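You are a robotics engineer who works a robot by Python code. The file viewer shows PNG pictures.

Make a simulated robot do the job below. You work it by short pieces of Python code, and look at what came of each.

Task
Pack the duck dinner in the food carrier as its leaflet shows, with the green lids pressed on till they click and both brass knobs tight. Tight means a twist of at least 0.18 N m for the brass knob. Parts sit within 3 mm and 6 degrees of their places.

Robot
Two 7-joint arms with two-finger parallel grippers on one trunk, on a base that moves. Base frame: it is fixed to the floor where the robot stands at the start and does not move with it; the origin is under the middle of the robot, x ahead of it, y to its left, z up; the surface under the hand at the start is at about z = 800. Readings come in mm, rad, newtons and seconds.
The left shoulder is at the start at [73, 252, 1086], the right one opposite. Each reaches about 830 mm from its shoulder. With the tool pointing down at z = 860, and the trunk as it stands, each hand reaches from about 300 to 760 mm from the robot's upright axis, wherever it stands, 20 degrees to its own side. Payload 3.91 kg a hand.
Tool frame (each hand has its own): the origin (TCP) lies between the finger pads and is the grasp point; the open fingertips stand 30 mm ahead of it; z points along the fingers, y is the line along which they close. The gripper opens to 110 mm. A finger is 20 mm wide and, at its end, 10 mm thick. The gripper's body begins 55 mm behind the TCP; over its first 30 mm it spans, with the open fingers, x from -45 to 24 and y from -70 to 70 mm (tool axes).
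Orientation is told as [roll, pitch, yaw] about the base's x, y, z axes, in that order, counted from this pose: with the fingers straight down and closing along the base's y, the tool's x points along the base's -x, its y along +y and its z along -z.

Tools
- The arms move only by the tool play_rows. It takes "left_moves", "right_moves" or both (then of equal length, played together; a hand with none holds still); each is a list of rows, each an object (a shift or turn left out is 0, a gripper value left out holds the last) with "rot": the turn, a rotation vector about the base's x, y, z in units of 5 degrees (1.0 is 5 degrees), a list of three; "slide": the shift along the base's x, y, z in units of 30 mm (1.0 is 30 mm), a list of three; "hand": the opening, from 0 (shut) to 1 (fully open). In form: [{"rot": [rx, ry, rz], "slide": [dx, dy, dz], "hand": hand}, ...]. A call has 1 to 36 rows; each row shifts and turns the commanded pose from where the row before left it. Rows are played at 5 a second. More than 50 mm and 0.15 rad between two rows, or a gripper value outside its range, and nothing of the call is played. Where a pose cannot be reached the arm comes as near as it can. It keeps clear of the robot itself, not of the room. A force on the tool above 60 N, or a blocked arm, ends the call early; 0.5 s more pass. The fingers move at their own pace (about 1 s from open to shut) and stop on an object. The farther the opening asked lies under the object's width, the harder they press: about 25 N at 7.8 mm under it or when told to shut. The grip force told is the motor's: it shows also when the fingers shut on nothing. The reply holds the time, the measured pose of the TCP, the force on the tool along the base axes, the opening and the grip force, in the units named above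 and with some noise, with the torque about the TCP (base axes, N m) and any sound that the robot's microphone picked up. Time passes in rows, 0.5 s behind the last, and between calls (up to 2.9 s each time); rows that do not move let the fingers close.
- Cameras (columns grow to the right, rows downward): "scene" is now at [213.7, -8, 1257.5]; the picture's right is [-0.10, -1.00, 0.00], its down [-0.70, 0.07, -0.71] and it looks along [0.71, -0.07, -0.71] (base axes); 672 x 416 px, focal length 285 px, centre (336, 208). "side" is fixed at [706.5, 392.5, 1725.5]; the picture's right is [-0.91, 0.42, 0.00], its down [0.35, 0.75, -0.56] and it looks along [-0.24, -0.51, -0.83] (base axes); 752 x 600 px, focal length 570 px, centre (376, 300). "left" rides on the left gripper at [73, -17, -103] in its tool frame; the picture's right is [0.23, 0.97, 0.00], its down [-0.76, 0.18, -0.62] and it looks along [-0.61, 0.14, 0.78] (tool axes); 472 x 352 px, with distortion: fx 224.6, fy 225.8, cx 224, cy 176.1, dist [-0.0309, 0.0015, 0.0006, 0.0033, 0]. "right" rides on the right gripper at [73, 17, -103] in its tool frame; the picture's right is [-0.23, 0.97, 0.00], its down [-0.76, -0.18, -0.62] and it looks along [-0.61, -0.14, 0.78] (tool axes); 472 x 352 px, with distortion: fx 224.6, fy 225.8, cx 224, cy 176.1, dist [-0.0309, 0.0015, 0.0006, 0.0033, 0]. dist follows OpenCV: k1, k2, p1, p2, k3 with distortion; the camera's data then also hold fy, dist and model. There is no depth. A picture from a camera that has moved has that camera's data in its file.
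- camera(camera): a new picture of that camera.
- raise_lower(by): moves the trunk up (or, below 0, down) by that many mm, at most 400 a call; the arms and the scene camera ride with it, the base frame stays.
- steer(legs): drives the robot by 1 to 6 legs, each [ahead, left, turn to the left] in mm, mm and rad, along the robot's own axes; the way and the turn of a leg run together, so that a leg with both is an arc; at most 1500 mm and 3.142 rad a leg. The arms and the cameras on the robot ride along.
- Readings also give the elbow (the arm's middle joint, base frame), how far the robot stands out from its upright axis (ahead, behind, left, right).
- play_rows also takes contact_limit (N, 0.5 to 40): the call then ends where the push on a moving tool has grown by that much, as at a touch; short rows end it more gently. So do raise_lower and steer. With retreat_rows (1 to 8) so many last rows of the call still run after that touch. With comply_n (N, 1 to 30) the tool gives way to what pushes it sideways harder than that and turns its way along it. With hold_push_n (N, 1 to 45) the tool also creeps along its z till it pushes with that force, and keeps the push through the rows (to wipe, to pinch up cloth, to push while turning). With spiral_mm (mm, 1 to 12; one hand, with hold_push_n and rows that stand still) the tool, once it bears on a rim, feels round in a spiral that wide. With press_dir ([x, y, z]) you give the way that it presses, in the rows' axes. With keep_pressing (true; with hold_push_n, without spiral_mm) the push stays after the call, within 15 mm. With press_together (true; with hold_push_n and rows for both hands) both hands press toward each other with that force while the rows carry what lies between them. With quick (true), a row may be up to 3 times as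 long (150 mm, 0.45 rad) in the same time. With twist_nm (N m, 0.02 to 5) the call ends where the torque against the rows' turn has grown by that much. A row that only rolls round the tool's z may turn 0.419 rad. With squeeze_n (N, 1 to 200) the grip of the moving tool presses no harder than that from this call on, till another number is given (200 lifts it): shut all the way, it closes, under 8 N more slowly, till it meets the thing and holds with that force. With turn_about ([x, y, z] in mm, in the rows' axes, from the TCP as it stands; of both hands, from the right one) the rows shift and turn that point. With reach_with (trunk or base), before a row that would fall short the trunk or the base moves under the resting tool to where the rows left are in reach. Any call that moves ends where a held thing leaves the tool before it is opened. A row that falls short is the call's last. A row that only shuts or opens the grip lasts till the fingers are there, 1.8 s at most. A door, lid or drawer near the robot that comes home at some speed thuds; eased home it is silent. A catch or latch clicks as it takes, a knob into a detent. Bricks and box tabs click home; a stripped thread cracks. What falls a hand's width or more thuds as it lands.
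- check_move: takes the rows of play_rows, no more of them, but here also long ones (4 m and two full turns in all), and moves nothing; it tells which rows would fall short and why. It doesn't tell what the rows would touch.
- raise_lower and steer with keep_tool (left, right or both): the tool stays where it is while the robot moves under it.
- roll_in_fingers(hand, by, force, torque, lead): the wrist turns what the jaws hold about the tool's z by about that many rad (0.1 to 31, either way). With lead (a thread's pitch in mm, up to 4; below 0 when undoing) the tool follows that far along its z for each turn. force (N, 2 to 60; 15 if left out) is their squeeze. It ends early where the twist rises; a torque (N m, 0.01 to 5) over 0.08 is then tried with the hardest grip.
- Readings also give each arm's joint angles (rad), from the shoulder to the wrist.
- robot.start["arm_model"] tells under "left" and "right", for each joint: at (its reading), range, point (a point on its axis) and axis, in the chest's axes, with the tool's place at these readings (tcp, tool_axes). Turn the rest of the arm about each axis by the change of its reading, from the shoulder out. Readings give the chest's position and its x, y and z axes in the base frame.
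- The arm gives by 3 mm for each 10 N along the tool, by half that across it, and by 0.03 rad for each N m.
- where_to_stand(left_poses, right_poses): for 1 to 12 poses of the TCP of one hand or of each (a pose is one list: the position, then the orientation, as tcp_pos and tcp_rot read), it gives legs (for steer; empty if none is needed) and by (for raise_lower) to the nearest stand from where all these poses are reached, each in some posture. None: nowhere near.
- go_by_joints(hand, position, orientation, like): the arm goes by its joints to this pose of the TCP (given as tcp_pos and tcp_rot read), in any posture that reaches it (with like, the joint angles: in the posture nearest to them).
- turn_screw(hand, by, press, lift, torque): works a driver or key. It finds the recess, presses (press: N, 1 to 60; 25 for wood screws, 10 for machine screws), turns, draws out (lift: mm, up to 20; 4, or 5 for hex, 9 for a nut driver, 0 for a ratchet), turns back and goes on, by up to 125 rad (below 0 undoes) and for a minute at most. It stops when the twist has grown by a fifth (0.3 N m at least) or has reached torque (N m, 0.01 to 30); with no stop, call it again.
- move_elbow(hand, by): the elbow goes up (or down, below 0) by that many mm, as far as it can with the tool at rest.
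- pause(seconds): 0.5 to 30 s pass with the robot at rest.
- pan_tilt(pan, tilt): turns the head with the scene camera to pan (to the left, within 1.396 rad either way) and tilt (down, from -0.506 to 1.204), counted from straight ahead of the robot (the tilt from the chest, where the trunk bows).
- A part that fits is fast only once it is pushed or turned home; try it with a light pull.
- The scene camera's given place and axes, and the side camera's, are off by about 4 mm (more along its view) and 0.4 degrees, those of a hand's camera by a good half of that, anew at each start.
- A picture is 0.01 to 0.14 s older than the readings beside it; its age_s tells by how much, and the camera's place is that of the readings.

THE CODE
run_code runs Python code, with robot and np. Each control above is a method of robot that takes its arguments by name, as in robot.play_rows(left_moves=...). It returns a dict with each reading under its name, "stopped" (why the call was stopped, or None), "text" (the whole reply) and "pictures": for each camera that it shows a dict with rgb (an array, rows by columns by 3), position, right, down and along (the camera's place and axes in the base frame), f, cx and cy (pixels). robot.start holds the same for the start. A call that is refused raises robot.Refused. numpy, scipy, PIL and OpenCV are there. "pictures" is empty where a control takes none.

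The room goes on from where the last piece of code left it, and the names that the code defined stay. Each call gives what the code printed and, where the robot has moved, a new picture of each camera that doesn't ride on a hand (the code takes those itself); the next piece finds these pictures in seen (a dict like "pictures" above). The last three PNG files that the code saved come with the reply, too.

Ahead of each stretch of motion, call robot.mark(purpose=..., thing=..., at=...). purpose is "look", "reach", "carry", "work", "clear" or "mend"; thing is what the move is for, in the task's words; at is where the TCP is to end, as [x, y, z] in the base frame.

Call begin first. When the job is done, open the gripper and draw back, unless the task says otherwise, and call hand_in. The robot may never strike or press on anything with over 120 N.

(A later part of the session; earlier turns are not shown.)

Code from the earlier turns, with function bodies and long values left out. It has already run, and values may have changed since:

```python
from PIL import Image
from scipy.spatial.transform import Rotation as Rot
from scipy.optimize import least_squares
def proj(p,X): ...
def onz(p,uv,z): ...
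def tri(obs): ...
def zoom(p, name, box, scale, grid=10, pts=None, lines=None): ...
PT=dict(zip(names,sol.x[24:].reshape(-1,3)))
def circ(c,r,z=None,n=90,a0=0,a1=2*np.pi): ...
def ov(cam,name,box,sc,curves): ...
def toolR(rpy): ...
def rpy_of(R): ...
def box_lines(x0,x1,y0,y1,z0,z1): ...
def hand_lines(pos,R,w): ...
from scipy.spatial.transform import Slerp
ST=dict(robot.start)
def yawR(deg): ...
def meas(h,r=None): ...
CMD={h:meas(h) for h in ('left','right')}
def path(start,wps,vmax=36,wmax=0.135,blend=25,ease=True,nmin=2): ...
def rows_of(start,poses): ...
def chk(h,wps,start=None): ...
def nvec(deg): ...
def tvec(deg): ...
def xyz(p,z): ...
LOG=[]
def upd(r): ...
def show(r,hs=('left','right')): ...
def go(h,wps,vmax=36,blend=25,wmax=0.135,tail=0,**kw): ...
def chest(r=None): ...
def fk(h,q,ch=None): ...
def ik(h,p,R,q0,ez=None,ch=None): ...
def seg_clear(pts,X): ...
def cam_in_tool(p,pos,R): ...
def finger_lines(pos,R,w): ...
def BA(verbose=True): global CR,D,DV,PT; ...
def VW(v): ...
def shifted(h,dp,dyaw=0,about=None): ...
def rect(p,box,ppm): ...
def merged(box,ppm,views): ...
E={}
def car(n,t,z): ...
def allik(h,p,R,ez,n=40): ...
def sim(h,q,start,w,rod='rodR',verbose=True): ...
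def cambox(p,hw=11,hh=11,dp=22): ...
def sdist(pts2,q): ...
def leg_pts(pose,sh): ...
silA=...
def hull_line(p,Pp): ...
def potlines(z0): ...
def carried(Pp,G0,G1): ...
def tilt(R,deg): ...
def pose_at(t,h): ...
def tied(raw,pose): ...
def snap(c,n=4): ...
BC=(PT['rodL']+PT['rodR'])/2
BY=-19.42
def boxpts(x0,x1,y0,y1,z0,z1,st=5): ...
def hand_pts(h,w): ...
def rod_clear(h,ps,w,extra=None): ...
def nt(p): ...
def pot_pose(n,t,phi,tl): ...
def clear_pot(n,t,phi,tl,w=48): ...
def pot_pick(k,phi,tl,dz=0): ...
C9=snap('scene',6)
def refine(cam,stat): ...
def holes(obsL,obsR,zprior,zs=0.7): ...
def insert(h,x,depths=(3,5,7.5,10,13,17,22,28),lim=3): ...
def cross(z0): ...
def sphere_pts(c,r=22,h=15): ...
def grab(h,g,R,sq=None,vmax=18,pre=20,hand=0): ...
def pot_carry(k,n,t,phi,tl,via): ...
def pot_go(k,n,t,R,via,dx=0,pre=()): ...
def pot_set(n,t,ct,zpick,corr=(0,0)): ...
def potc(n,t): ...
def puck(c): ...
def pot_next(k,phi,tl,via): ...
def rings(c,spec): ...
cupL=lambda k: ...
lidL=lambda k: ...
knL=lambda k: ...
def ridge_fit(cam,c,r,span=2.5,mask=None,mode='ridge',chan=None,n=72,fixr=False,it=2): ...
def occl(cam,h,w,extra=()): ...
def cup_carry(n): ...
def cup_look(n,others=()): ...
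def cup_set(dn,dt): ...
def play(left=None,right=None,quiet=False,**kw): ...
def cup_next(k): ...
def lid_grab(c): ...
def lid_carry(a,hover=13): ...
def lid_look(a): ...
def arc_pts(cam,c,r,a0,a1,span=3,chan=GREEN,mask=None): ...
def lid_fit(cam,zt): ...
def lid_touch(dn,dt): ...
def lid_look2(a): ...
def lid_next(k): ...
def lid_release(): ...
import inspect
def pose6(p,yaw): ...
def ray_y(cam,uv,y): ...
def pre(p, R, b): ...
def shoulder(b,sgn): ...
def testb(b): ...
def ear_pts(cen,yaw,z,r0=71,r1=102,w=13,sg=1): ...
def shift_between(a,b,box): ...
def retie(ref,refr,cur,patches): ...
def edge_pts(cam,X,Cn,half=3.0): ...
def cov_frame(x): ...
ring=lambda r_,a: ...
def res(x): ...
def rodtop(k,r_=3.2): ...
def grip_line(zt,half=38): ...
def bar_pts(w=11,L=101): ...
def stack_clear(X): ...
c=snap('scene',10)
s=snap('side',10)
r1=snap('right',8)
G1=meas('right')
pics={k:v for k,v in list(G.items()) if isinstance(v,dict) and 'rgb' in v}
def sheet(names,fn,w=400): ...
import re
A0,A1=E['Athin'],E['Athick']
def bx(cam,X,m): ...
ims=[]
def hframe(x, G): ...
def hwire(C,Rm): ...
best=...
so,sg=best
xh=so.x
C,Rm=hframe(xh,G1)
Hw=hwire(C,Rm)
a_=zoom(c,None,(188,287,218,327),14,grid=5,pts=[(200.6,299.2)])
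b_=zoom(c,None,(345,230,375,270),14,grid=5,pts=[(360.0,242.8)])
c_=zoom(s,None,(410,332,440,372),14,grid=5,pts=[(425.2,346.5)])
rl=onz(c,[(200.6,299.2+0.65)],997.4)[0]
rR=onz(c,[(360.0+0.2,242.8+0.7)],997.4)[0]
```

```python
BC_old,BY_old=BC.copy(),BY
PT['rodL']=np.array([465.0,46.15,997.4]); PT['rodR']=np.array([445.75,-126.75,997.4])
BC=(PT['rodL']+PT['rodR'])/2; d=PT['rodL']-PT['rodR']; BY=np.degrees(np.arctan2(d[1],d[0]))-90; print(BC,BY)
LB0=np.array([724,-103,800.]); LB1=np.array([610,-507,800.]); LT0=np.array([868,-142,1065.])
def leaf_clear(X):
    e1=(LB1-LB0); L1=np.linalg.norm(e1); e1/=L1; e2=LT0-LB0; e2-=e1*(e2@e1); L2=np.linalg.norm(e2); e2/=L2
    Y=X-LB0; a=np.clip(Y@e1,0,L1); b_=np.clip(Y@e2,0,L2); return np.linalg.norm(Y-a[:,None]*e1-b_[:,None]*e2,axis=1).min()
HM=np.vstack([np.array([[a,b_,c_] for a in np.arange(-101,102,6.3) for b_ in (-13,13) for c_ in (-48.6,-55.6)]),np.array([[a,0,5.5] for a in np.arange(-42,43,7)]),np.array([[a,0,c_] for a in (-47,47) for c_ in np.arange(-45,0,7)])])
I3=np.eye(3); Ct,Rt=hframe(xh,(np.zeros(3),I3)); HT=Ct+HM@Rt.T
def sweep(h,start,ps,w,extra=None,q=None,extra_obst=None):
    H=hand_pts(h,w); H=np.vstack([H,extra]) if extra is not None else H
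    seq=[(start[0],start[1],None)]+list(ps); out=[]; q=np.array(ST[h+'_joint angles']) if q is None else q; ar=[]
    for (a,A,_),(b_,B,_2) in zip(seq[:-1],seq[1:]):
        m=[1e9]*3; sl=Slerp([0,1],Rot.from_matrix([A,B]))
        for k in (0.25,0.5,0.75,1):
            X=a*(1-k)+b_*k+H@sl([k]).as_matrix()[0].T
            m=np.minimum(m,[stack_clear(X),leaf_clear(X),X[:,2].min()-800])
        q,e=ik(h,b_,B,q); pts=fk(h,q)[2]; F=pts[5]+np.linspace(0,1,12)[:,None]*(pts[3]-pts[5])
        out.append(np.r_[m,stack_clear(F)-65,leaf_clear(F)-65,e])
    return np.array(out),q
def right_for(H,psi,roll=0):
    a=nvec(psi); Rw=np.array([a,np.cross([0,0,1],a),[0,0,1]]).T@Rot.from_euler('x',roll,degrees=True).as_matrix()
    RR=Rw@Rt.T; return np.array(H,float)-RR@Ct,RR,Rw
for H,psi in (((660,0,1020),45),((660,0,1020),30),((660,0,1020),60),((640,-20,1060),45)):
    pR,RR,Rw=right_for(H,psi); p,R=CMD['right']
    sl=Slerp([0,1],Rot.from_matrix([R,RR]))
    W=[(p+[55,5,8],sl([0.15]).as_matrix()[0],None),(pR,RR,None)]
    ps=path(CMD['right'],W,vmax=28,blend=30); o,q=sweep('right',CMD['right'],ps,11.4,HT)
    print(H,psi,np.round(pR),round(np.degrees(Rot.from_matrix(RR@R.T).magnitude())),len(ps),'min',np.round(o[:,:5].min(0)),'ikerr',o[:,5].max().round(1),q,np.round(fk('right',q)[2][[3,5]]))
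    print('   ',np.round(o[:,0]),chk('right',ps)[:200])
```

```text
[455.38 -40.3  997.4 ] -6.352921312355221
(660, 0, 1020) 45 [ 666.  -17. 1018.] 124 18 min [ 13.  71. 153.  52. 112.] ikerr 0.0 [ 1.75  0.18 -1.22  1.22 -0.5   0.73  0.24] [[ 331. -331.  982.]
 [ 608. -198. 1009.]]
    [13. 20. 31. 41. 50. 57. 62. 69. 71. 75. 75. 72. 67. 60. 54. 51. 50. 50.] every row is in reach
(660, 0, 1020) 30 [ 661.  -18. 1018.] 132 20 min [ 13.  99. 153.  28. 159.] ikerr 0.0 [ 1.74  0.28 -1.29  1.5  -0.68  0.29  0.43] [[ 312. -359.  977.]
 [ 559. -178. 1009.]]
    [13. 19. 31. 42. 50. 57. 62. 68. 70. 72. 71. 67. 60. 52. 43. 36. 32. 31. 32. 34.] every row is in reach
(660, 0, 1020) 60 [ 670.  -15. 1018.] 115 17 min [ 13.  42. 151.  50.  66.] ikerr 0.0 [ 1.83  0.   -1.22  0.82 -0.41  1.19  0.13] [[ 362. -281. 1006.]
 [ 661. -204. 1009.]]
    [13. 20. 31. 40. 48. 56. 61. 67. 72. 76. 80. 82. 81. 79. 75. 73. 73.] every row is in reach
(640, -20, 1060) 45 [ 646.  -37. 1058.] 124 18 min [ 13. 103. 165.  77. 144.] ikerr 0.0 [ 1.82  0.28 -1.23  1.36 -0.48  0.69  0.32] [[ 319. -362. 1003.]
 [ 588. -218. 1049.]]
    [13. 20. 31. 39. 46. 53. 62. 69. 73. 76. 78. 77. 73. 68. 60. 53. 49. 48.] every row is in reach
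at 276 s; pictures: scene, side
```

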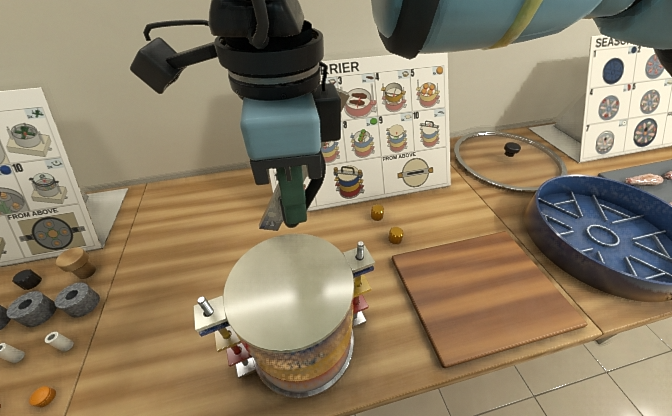

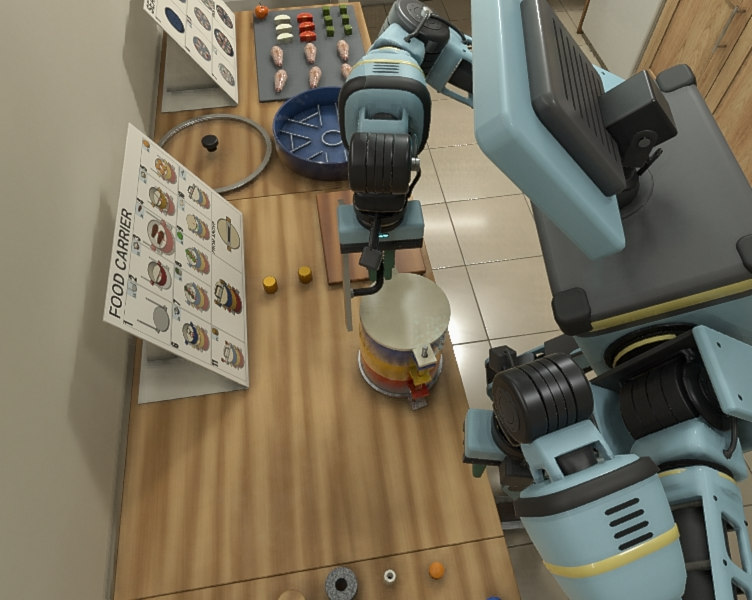

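```python
H=np.array([665.,-25,1050]); psi=48
pR,RR,Rw=right_for(H,psi); p,R=CMD['right']
sl=Slerp([0,1],Rot.from_matrix([R,RR]))
W=[(p+[55,5,8],sl([0.15]).as_matrix()[0],None),(pR,RR,None)]
ps=path(CMD['right'],W,vmax=28,blend=30,wmax=0.125); o,q=sweep('right',CMD['right'],ps,11.4,HT)
print(np.round(o[:,:5].min(0)),np.round(o[:,0]),q,np.round(fk('right',q)[2][[3,5]]))
gLh=H+Rw@[84,0,-27.6]; RL=yawR(psi)
Lw=[(CMD['left'][0],CMD['left'][1],None)]*2+[(gLh+[0,0,45]+15*nvec(psi),RL,None),(gLh,RL,None)]
Rwp=W+[W[-1]]*2
t=robot.check_move(left_moves=rows_of(CMD['left'],Lw),right_moves=rows_of(CMD['right'],Rwp))['text']; print(t)
from scipy.spatial import cKDTree
XL=gLh+hand_pts('left',46)@RL.T; XR=pR+hand_pts('right',30)@RR.T
print('hand-hand',cKDTree(XL).query(XR)[0].min())
ok=t.startswith('every') and o[2:,:5].min()>25 and o[:,0].min()>10
if ok:
    robot.mark(purpose='mend',thing='handle bar',at=pR.tolist())
    r=play(right=ps+[ps[-1]]*2)
    c=snap('scene',10); s=snap('side',10); r2=snap('right',6); G2=meas('right')
    Hw=hwire(*hframe(xh,G2))
    ov(r2,'a.png',(120,0,380,240),4,Hw)
    for cam,fn in ((c,'b.png'),(s,'c.png')):
        b_=bx(cam,np.vstack(Hw),22); ov(cam,fn,b_,900/max(b_[2]-b_[0],b_[3]-b_[1]),Hw)
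```

```text
[ 13.  69. 164.  81. 108.] [13. 19. 29. 38. 45. 53. 62. 69. 75. 79. 83. 86. 88. 89. 87. 83. 77. 72. 70. 69.] [ 1.83  0.18 -1.21  1.13 -0.45  0.86  0.25] [[ 337. -335. 1005.]
 [ 624. -225. 1039.]]
every row is in reach
hand-hand 36.84826860769512
t 280.4 stopped: None
  right [671.6, -39.2, 1048.6] [-92.88  -5.21 165.58] F [-0.1, 0.3, -0.5] M [-0.04, 0.02, -0.01] w 11.4 g 24.8 elb [339.4, -333.1, 1006.4]
  > left_mean force: [0.2, -0.2, 0.14]
  > right_mean force: [0.12, 0.02, -1.24]
  > right joints allow a turn about the tool's z of: [3.491, -3.491]
at 280 s; pictures: scene, side, a.png, b.png, c.png
```

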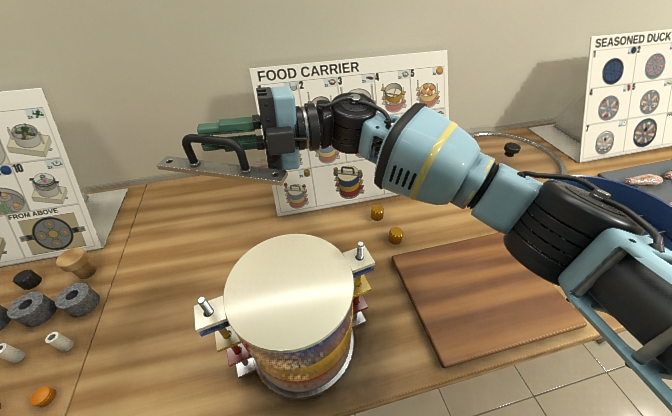

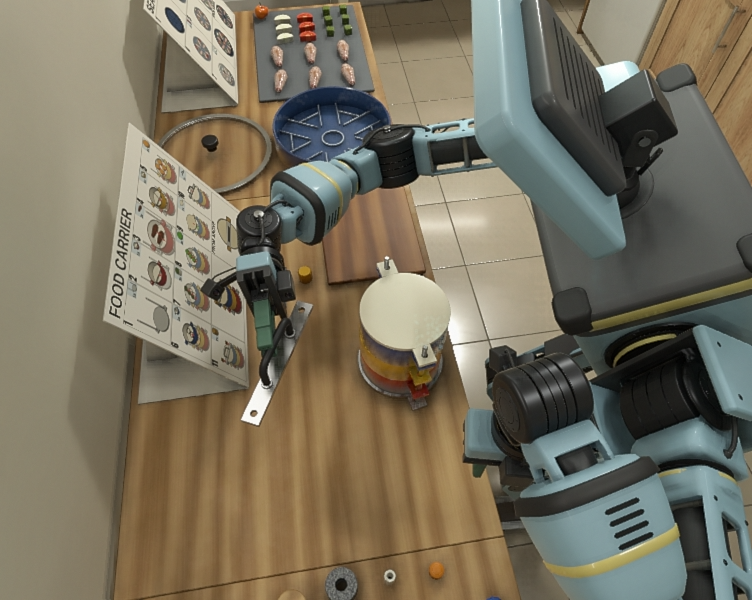

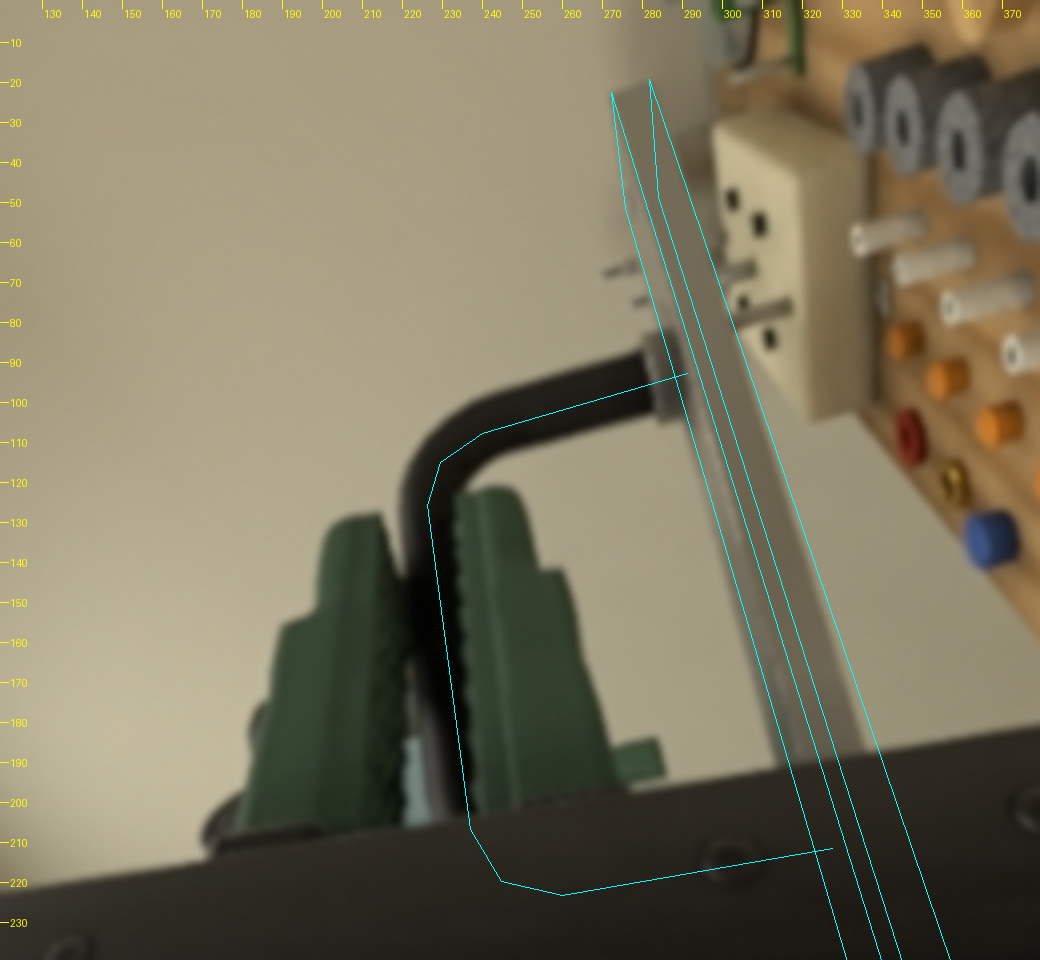

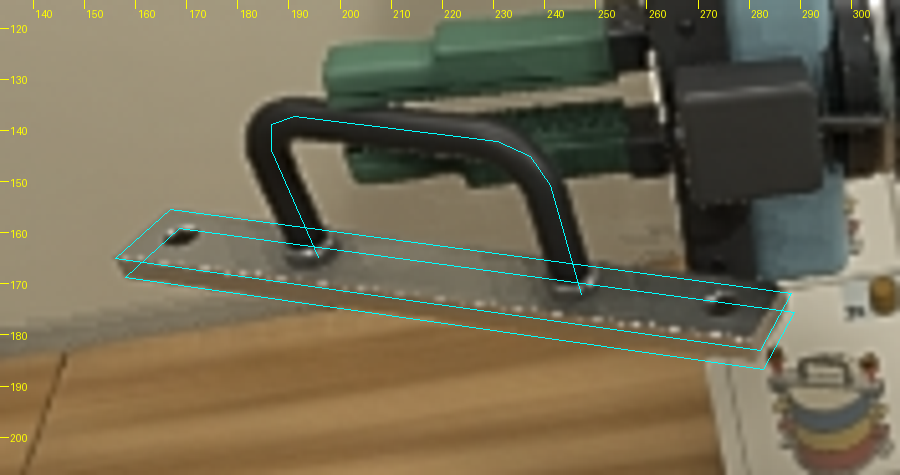

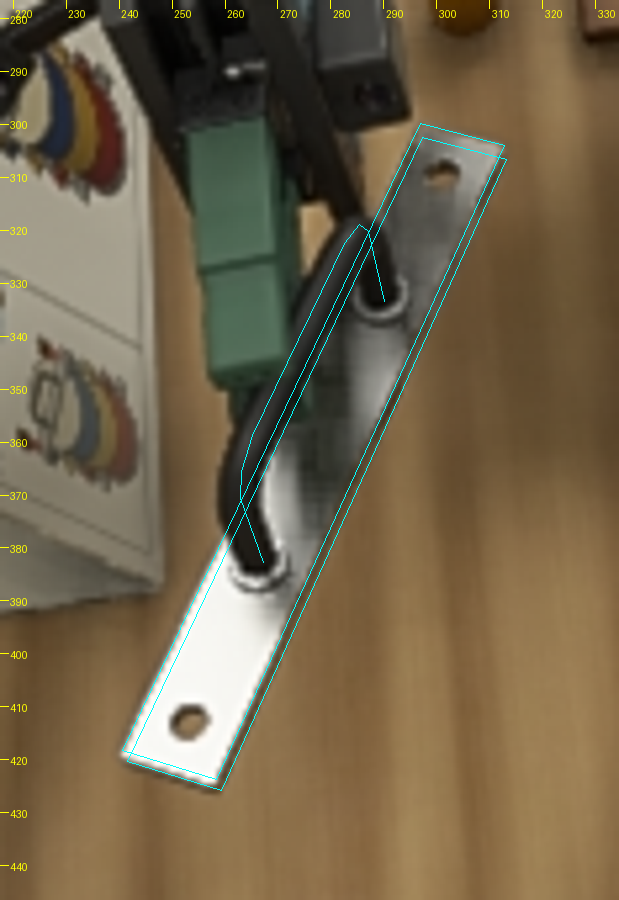

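```python
hA,eA=tri([(c,(169,160.7)),(s,(253.2,412.8))]); hB,eB=tri([(c,(274.3,173.3)),(s,(301,308.7))]); print(hA,eA,hB,eB,np.linalg.norm(hA-hB))
C2,Rm2=hframe(xh,G2); print(C2+Rm2@[87,0,-48.6],C2+Rm2@[-87,0,-48.6])
ua=(hA-hB)/np.linalg.norm(hA-hB); psi2=np.degrees(np.arctan2(ua[1],ua[0])); print(psi2,np.degrees(np.arcsin(ua[2])))
RL=yawR(psi2); gLh=hA-3*ua+[0,0,21]
W=[(gLh+[0,0,60]+55*nvec(psi2)+30*tvec(psi2),yawR(psi2+2),46),(gLh+[0,0,32],RL,None)]
ps=path(CMD['left'],W,vmax=30,blend=40); o,q=sweep('left',CMD['left'],ps,46)
XR=np.vstack([G2[0]+hand_pts('right',12)@G2[1].T,C2+HM@Rm2.T]); T_=cKDTree(XR)
dm=[T_.query(a+hand_pts('left',46)@A.T)[0].min() for a,A,_ in ps]; t=chk('left',W+[(gLh,RL)])
print(np.round(o[:,:5].min(0)),np.round(dm),t)
if t.startswith('every') and o[:,:5].min()>25 and min(dm)>15:
    robot.mark(purpose='mend',thing='handle bar',at=gLh.tolist())
    r=play(left=ps+[ps[-1]]); l=snap('left',8); c=snap('scene',8); r2=snap('right',6)
    def barw(hA,hB,dz=0):
        u_=(hA-hB)/np.linalg.norm(hA-hB); v_=np.cross([0,0,1],u_); m=(hA+hB)/2
        return [np.array([m+a*101*u_+b_*13*v_-[0,0,dz] for a,b_ in ((1,1),(1,-1),(-1,-1),(-1,1),(1,1))]),circ(hA,5),circ(hB,5)]
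    ov(l,'a.png',(120,0,340,200),5,barw(hA,hB)); zoom(l,'b.png',(170,80,280,170),9,grid=5); zoom(c,'c.png',(110,90,300,200),6)
```

```text
[ 724.78   42.85 1001.97] [[-0.2, 0.2], [-0.2, -0.3]] [ 607.73  -85.44 1006.21] [[-0.1, 0.1], [-0.1, -0.1]] 173.71830077780533
[ 723.38   42.02 1001.89] [ 606.84  -87.18 1001.47]
47.62435307085934 -1.3989844593348324
[158. 168. 215. 239. 231.] [259. 241. 217. 193. 170. 144. 118.  93.  72.  58.  54.  48.  35.  28.  25.] every row is in reach
t 283.8 stopped: None
  left [723.6, 40.8, 1054.7] [ 0.29  0.06 47.67] F [-0.4, 0.5, 0.4] M [-0.02, -0.03, -0.01] w 45.7 g 0.0 elb [579.7, 304.3, 1177.2]
  > left joints allow a turn about the tool's z of: [1.745, -4.189]
at 284 s; pictures: scene, side, a.png, b.png, c.png
```

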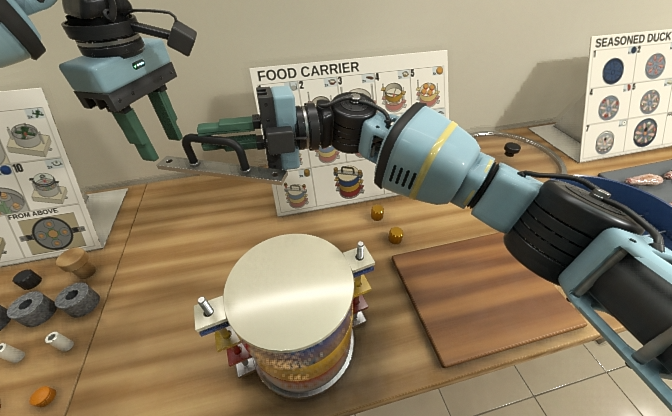

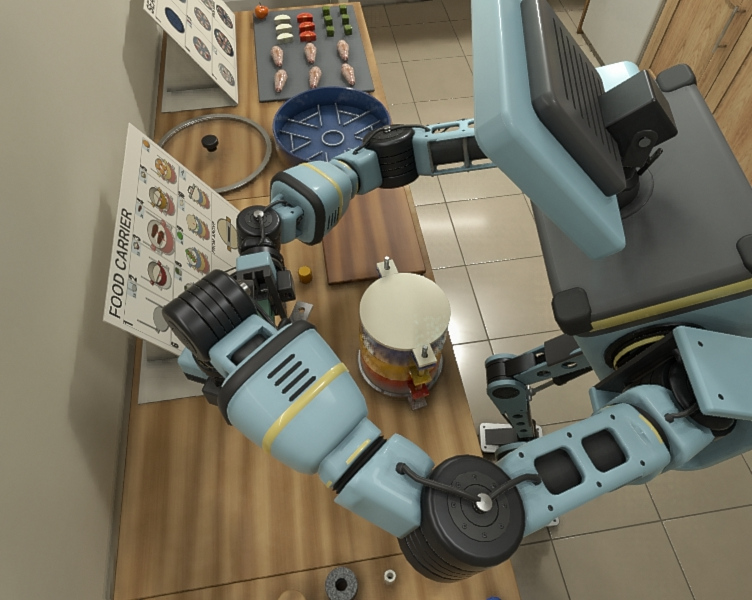

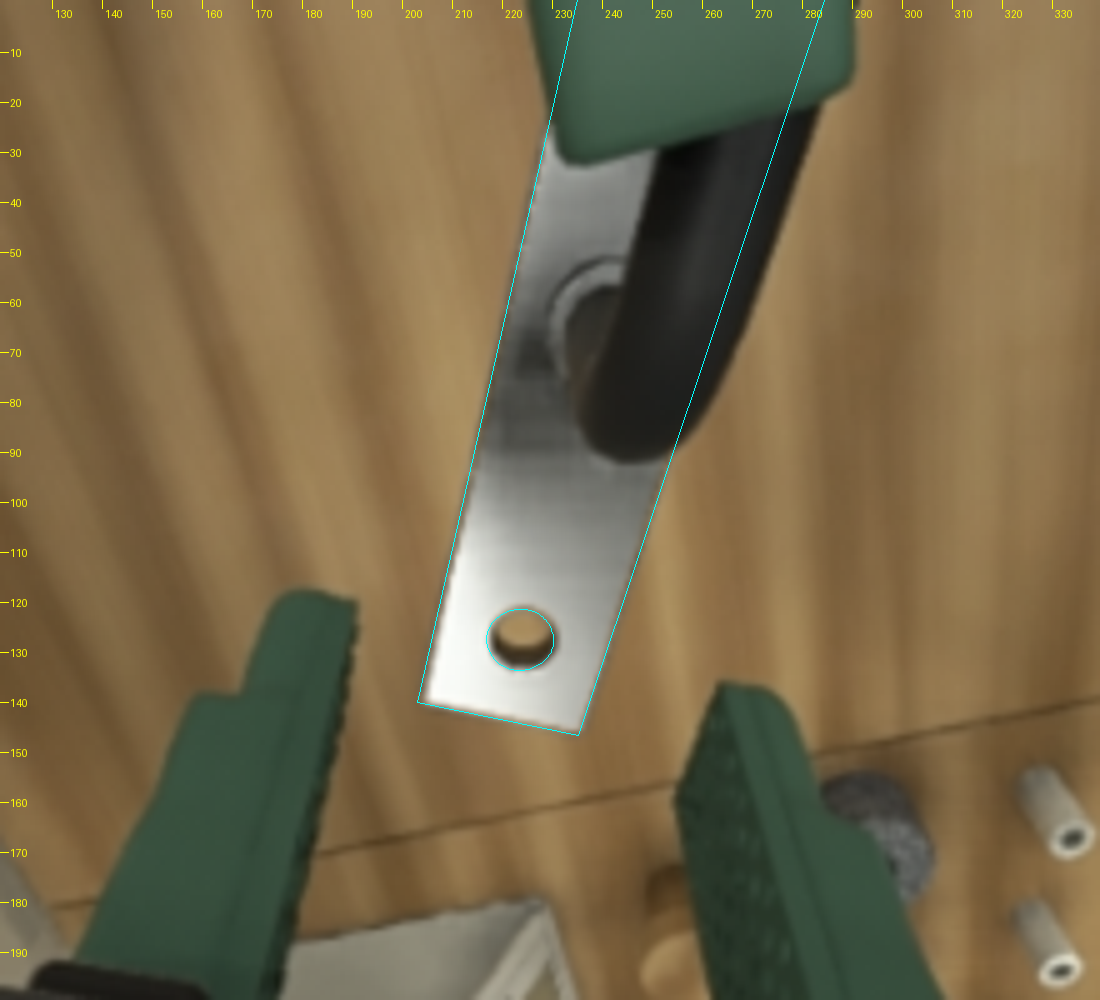

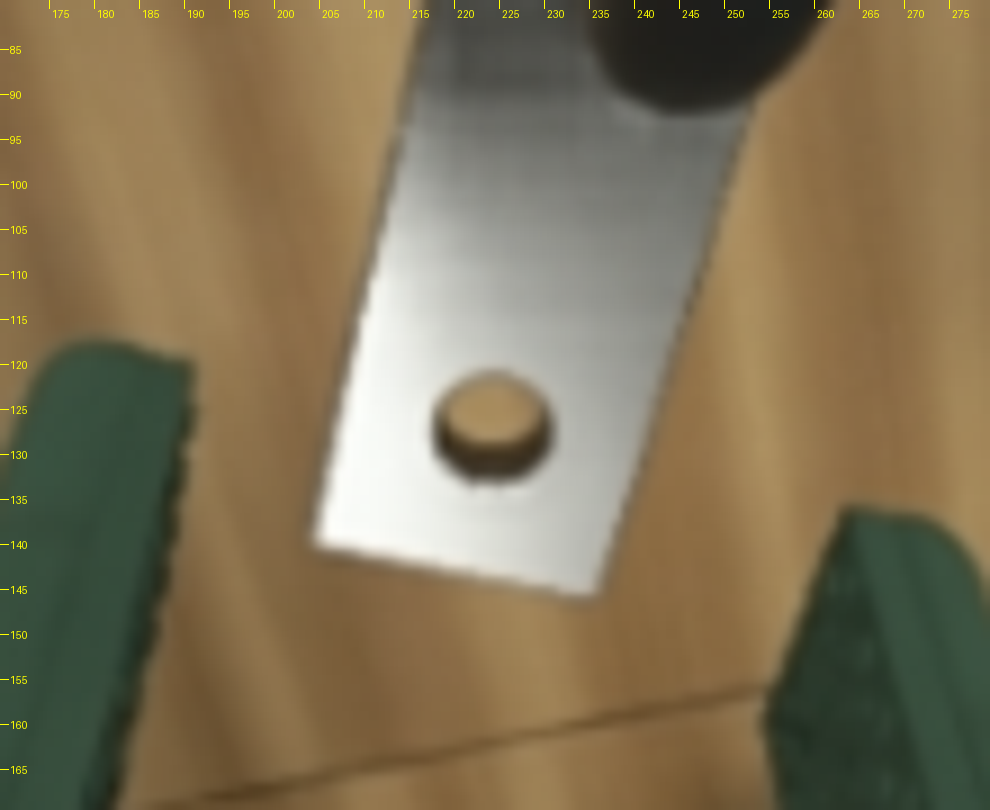

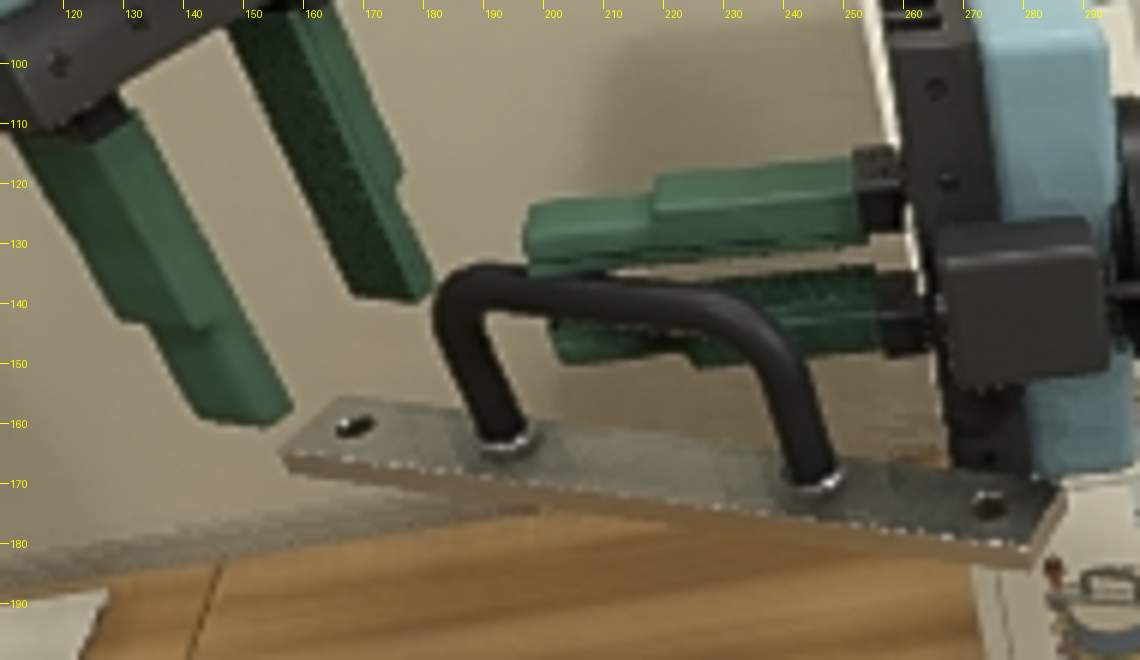

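```python
hl=onz(l,[(224.2,127.0)],hA[2])[0]; off=meas('left')[0]-CMD['left'][0]; print(hl,off)
g=hl-3*xyz(ua,0)+[0,0,21.3]-xyz(off,0)*0.7
robot.mark(purpose='mend',thing='handle bar',at=g.tolist())
ps=path(CMD['left'],[(g+[0,0,15],RL,None),(g,RL,None)],vmax=12,blend=6)+[(g,RL,None),(g,RL,0),(g,RL,0),(g,RL,0)]
r=play(left=ps); show(r,('right',))
l4=snap('left',8); c=snap('scene',8); r2=snap('right',6)
zoom(l4,'a.png',(120,0,340,200),4.5); zoom(c,'b.png',(110,90,300,200),6); zoom(r2,'c.png',(200,0,360,160),5)
```

```text
[ 724.12   42.69 1001.97] [ 0.84  0.16 -0.35]
t 285.9 stopped: None
  left [723.1, 39.8, 1024.3] [ 0.23  0.17 47.67] F [-0.1, 0.5, -0.3] M [0.03, 0.0, -0.03] w 26.0 g 25.7 elb [582.6, 311.2, 1162.2]
  > left_mean force: [0.06, -0.23, -0.09]
  > right_mean force: [0.17, -0.14, -1.5]
  > left joints allow a turn about the tool's z of: [1.745, -4.189]
t 285.9 stopped: None
  right [671.8, -39.3, 1048.9] [-92.76  -5.21 165.58] F [1.1, 0.8, -1.4] M [-0.08, -0.02, -0.01] w 11.4 g 25.0 elb [338.2, -333.4, 1006.2]
  > left_mean force: [0.06, -0.23, -0.09]
  > right_mean force: [0.17, -0.14, -1.5]
  > left joints allow a turn about the tool's z of: [1.745, -4.189]
at 286 s; pictures: scene, side, a.png, b.png, c.png
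```

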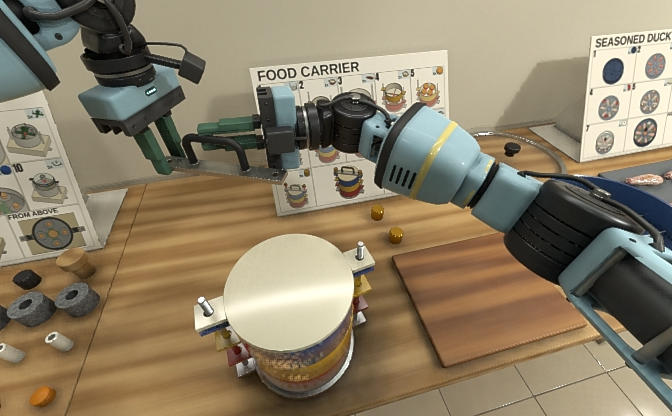

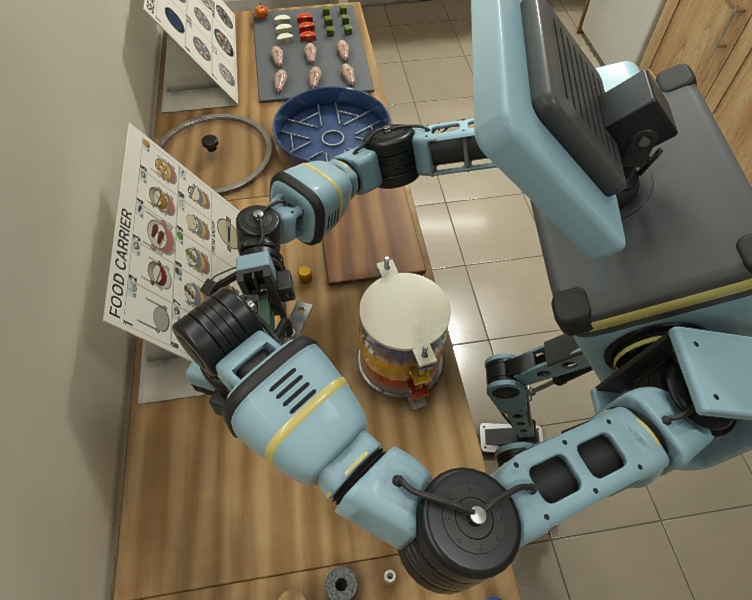

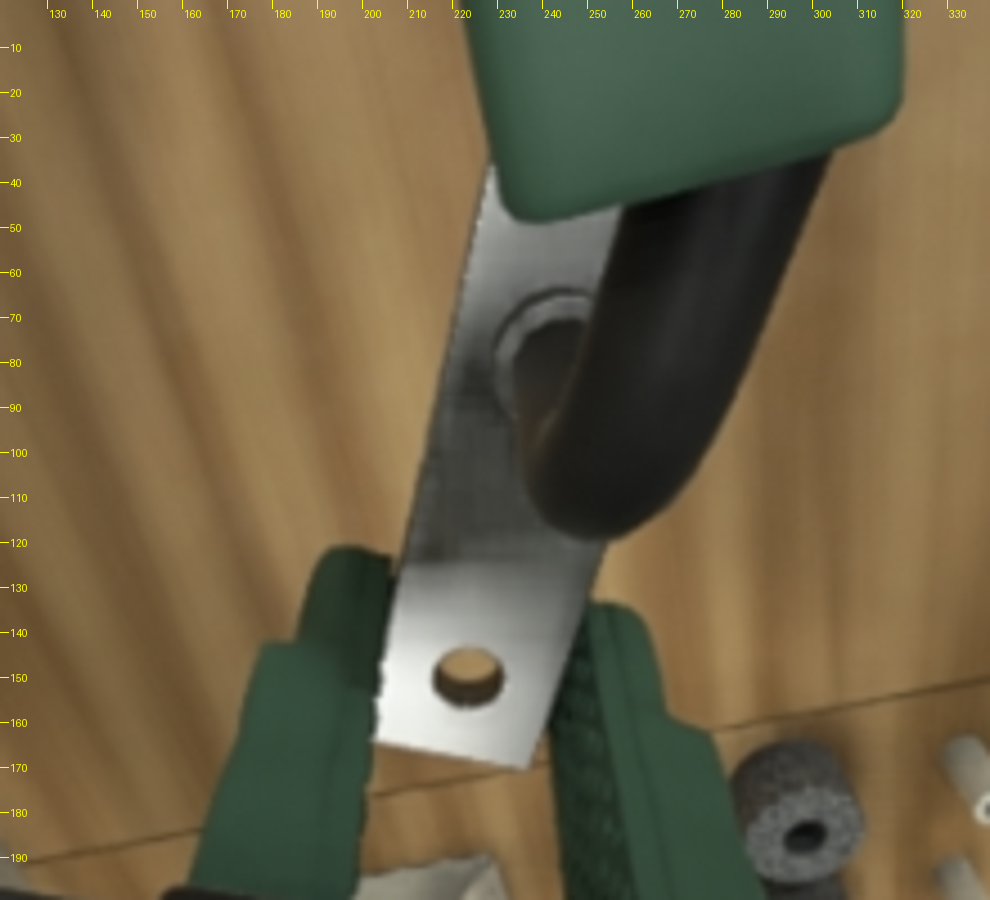

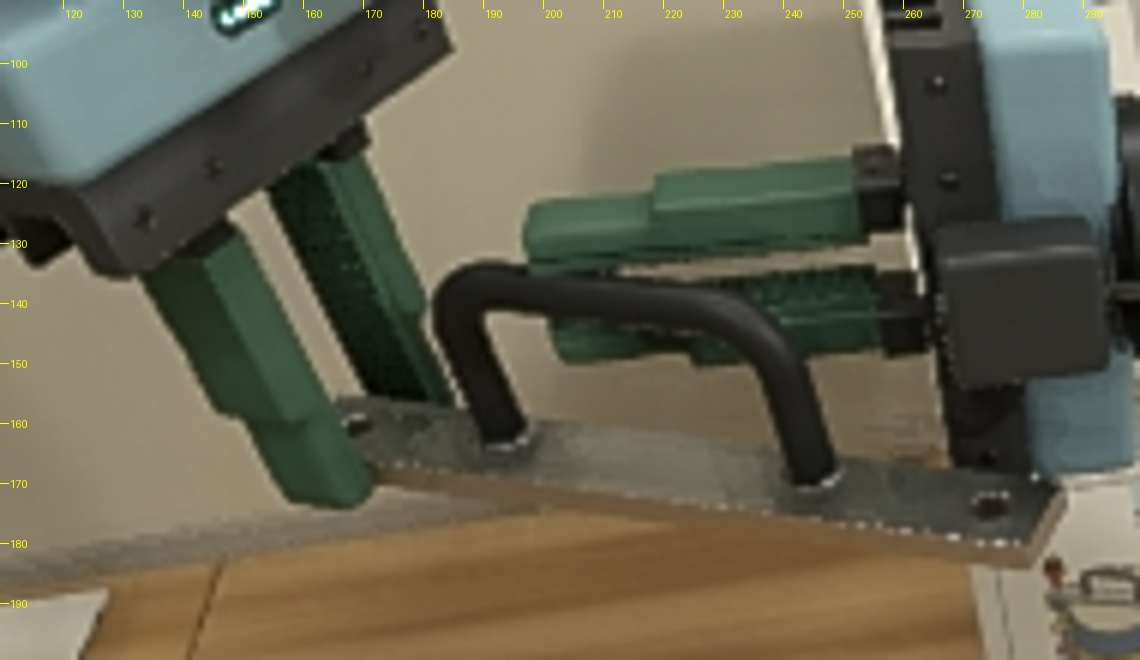

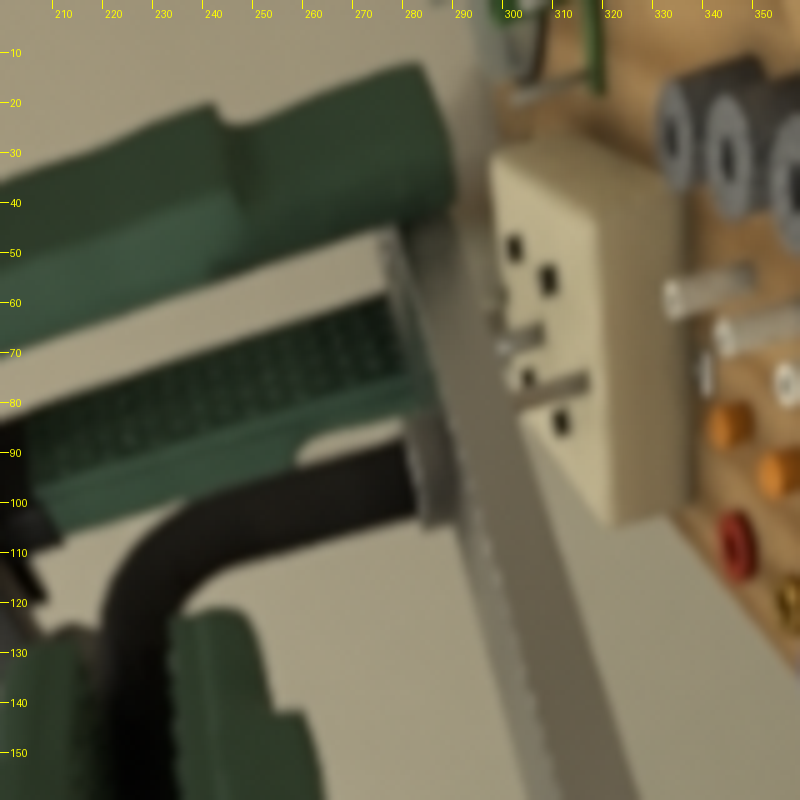

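```python
p,R=CMD['right']; zR_,xR_=R[:,2],R[:,0]
C2,Rm2=hframe(xh,G2); T_=cKDTree(np.vstack([C2+HM@Rm2.T,C2+np.array([[a,0,c_] for a in (-42,42) for c_ in np.arange(-45,0,3)])@Rm2.T]))
ps=[(p,R,27),(p,R,27),(p,R,27)]+[(p-d_*zR_+e_*xR_,R,None) for d_,e_ in ((3,2),(12,7),(28,13),(48,19),(66,23),(76,25),(80,26))]
dm=[T_.query(a+hand_pts('right',27)@A.T)[0].min() for a,A,_ in ps]; o,q=sweep('right',CMD['right'],ps,27); print(np.round(dm),np.round(o[:,:5].min(0)))
if o[:,:5].min()>20 and min(dm[4:])>4:
    robot.mark(purpose='mend',thing='handle bar',at=ps[-1][0].tolist())
    r=play(right=ps+[ps[-1]]); show(r,('left',))
    l5=snap('left',8); c=snap('scene',10); s=snap('side',10); GL=meas('left')
    im=np.hstack([np.array(zoom(x,None,(160,0,320,200),4)) for x in (l4,l5)]); Image.fromarray(im).save('a.png')
    zoom(c,'b.png',(110,90,300,200),6); zoom(s,'c.png',(270,280,330,340),12,grid=5)
```

```text
[ 4.  4.  4.  7. 11. 21. 28. 36. 41. 44.] [104.  42. 177.  81.  81.]
t 288.8 stopped: None
  right [676.2, -123.3, 1043.2] [-92.76  -5.21 165.58] F [-0.7, -0.2, 0.7] M [0.03, -0.02, -0.03] w 27.0 g 0.1 elb [326.8, -355.9, 1010.8]
  > right joints allow a turn about the tool's z of: [3.316, -3.491]
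t 288.8 stopped: None
  left [723.1, 39.8, 1023.9] [ 0.23 -0.17 47.73] F [-0.1, 0.6, 0.2] M [0.08, -0.04, -0.01] w 26.0 g 25.1 elb [584.7, 311.9, 1160.6]
  > right joints allow a turn about the tool's z of: [3.316, -3.491]
at 289 s; pictures: scene, side, a.png, b.png, c.png
```

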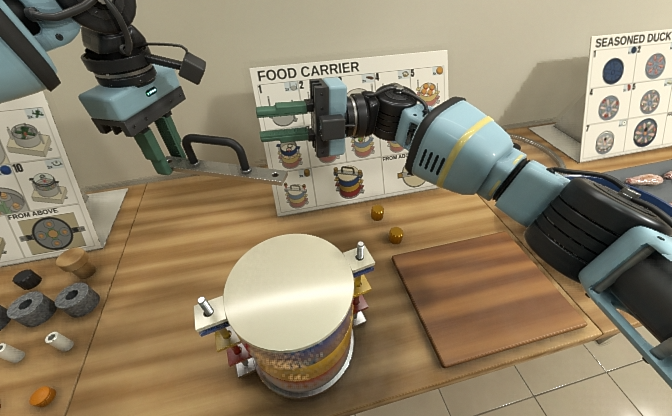

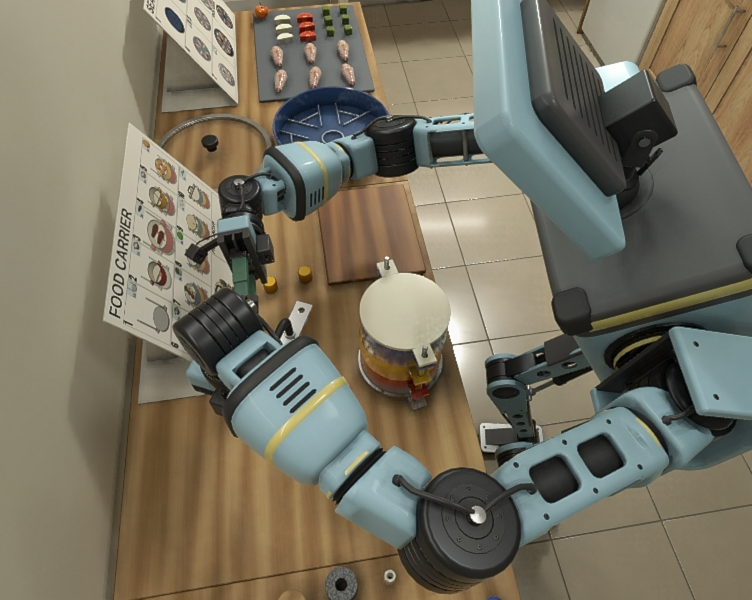

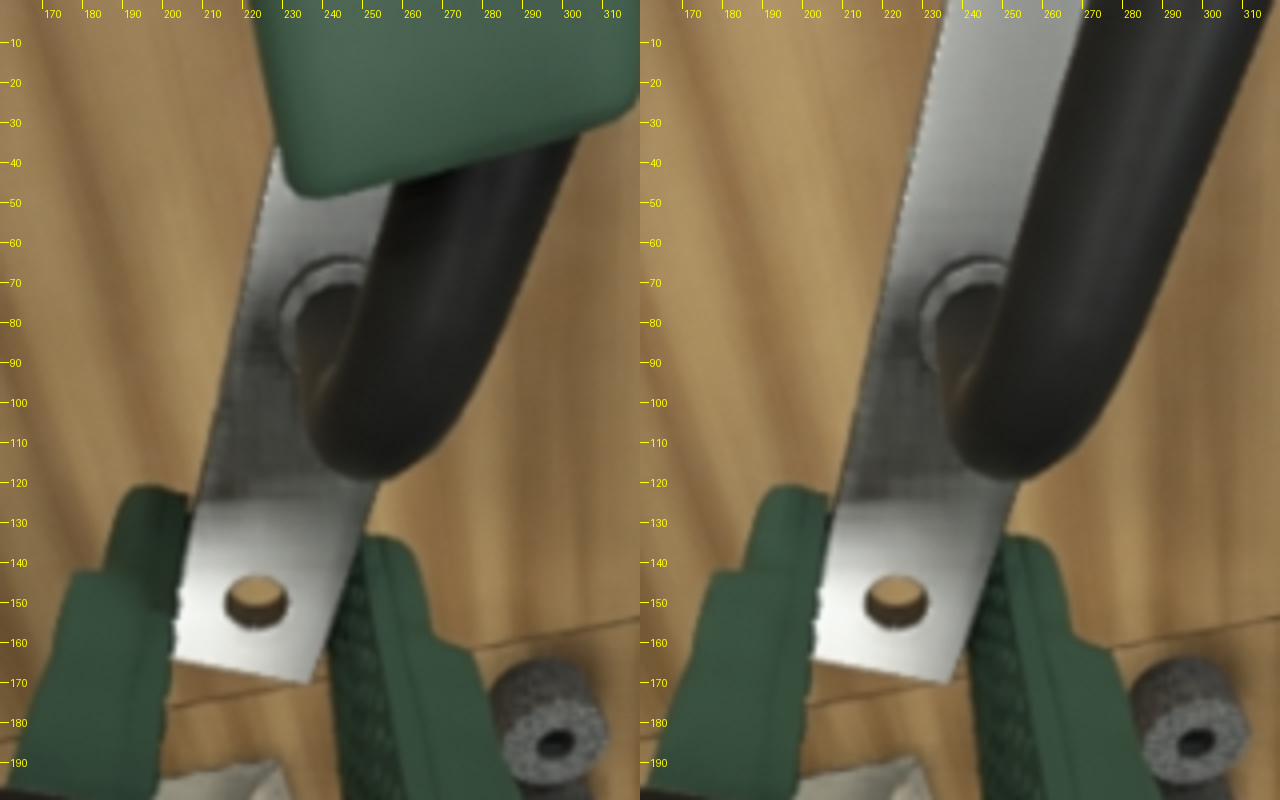

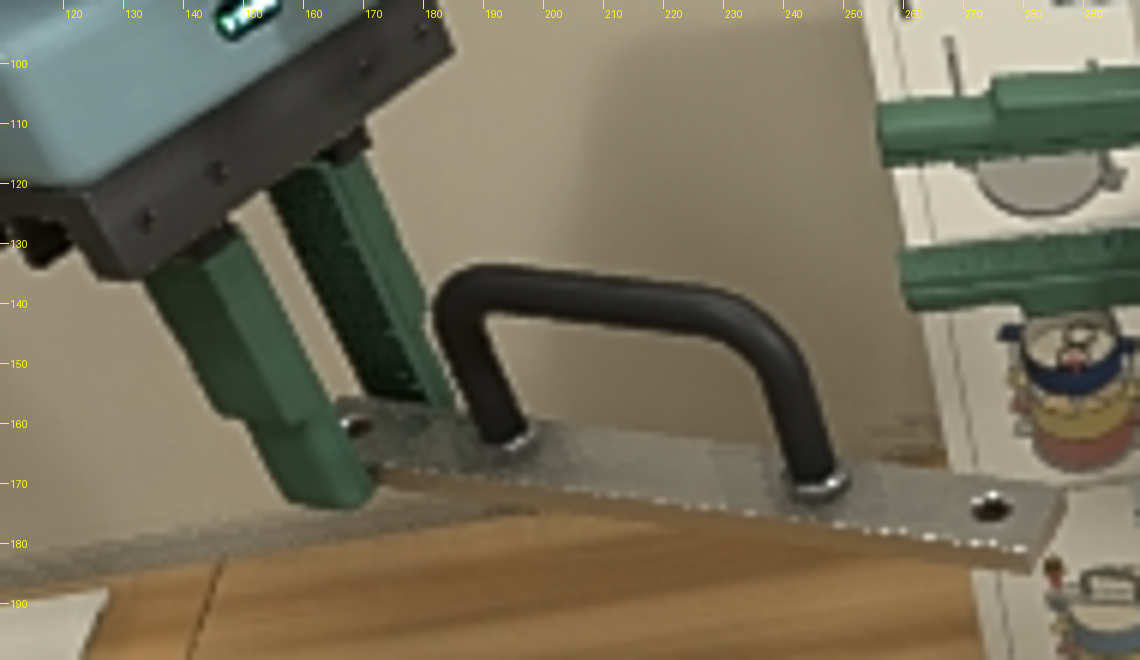

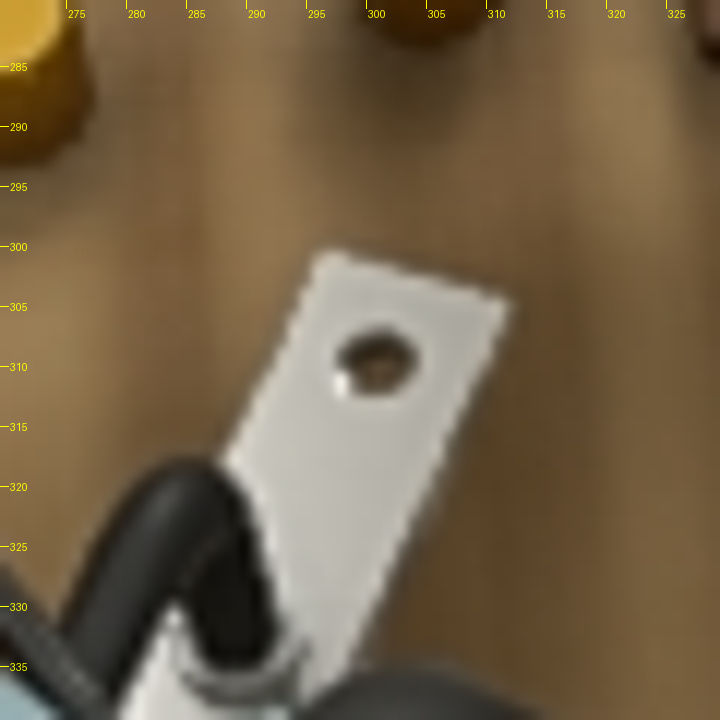

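```python
hB2,e=tri([(c,(274.6,174.0)),(s,(300.8,309.6))]); hA2,e2=tri([(c,(168.8,160.5)),(l5,(223.9,149.9))]); print(hB2,e,hA2,e2,np.linalg.norm(hA2-hB2))
c_h0=c; s_h0=s
pL,RLc=CMD['left']
At=(hA2-pL)@RLc; Bt=(hB2-pL)@RLc; print('tool',At,Bt)
pit=np.degrees(np.arctan2(At[2]-Bt[2],Bt[0]-At[0])); yw=np.degrees(np.arctan2(Bt[1]-At[1],Bt[0]-At[0])); print(pit,yw)
RH=tilt(yawR(BY+90),-pit*0.9)
if abs((RH@(At-Bt))[2])>abs((yawR(BY+90)@(At-Bt))[2]): RH=tilt(yawR(BY+90),pit*0.9)
dv=RH@(At-Bt); RH=Rot.from_euler('z',BY+90-np.degrees(np.arctan2(dv[1],dv[0])),degrees=True).as_matrix()@RH
hv=xyz(PT['rodL'],1012.5)-RH@At; print(hv,nt(hv+RH@At),nt(hv+RH@Bt))
ua_=(At-Bt)/174; HTL=(At+Bt)/2+np.array([m[0]*ua_+m[1]*np.array([0,1,0])+(m[2]+48.6)*np.array([0,0,-1]) for m in HM])
WLh=[(np.array([640,55,1058.]),yawR(62),None),(hv+[40,-4,22],RH,None),(hv+[0,0,18],RH,None),(hv,RH,None)]
pl=path(CMD['left'],WLh,vmax=28,blend=30); oL,q=sweep('left',CMD['left'],pl,26,HTL); print('left',np.round(oL[:,0]),np.round(oL[:,:5].min(0)))
p,R=CMD['right']
WR=[(np.array([590,-235,1060.]),Slerp([0,1],Rot.from_matrix([R,yawR(-55)]))([0.6]).as_matrix()[0],40),(np.array([520,-270,1065.]),yawR(-40),None),(np.array([455,-275,1065.]),yawR(25),None)]
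pr=path(CMD['right'],WR,vmax=30,blend=30,wmax=0.135); oR,q=sweep('right',CMD['right'],pr,40); print('right',len(pr),np.round(oR[:,0]),np.round(oR[:,:5].min(0)),q)
pl2=[(CMD['left'][0],CMD['left'][1],None)]*(len(pr)-len(pl))+pl
dm=[cKDTree(a+np.vstack([hand_pts('left',26),HTL])@A.T).query(b_+hand_pts('right',40)@B.T)[0].min() for (a,A,_),(b_,B,_2) in zip(pl2,pr)]; print(np.round(dm))
t=robot.check_move(left_moves=rows_of(CMD['left'],pl2),right_moves=rows_of(CMD['right'],pr))['text']; print(t)
```

```text
[ 608.32  -85.62 1004.13] [[-0.2, 0.2], [-0.1, -0.2]] [ 724.31   42.19 1002.46] [[0.3, 0.1], [0.1, 0.6]] 172.60642571119803
tool [-3.24 -0.84 20.81] [169.36  -1.29  19.15]
0.5527113326791139 -0.15003547733637385
[ 463.78   42.85 1033.28] [   0.    87.  1012.5] [   0.   -85.6 1012.7]
left [68. 65. 63. 63. 63. 59. 56. 55. 40. 27. 23. 16. 10.] [ 10. 165. 194. 160. 219.]
right 32 [139. 142. 144. 142. 141. 140. 140. 140. 139. 139. 140. 142. 142. 140. 138. 137. 137. 138. 140. 142. 140. 136. 132. 127. 123. 120. 118. 118. 118. 117. 117.
 118.] [117.  40. 178. 116.  60.] [ 2.86  0.63 -2.06  1.8  -0.99  1.46 -3.  ]
[ 40.  41.  43.  45.  48.  52.  59.  67.  73.  80.  88.  95. 101. 107. 113. 119. 124. 130. 136. 138. 137. 134. 130. 125. 119. 113. 107. 101.  99. 101. 104.
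 105.]
right hand would fall short: row 7, 8, 9, 10, 11, 12, 13, 14, 15, 17, 19, 25, 26, 27, 28, 29, 31 (row 7: the arm is stretched; short by 10.0 mm and 0.122 rad; another posture of the arm reaches the last pose; with reach_with the robot looks for a place from which the rows are in reach)
at 289 s; pictures: scene, side
```

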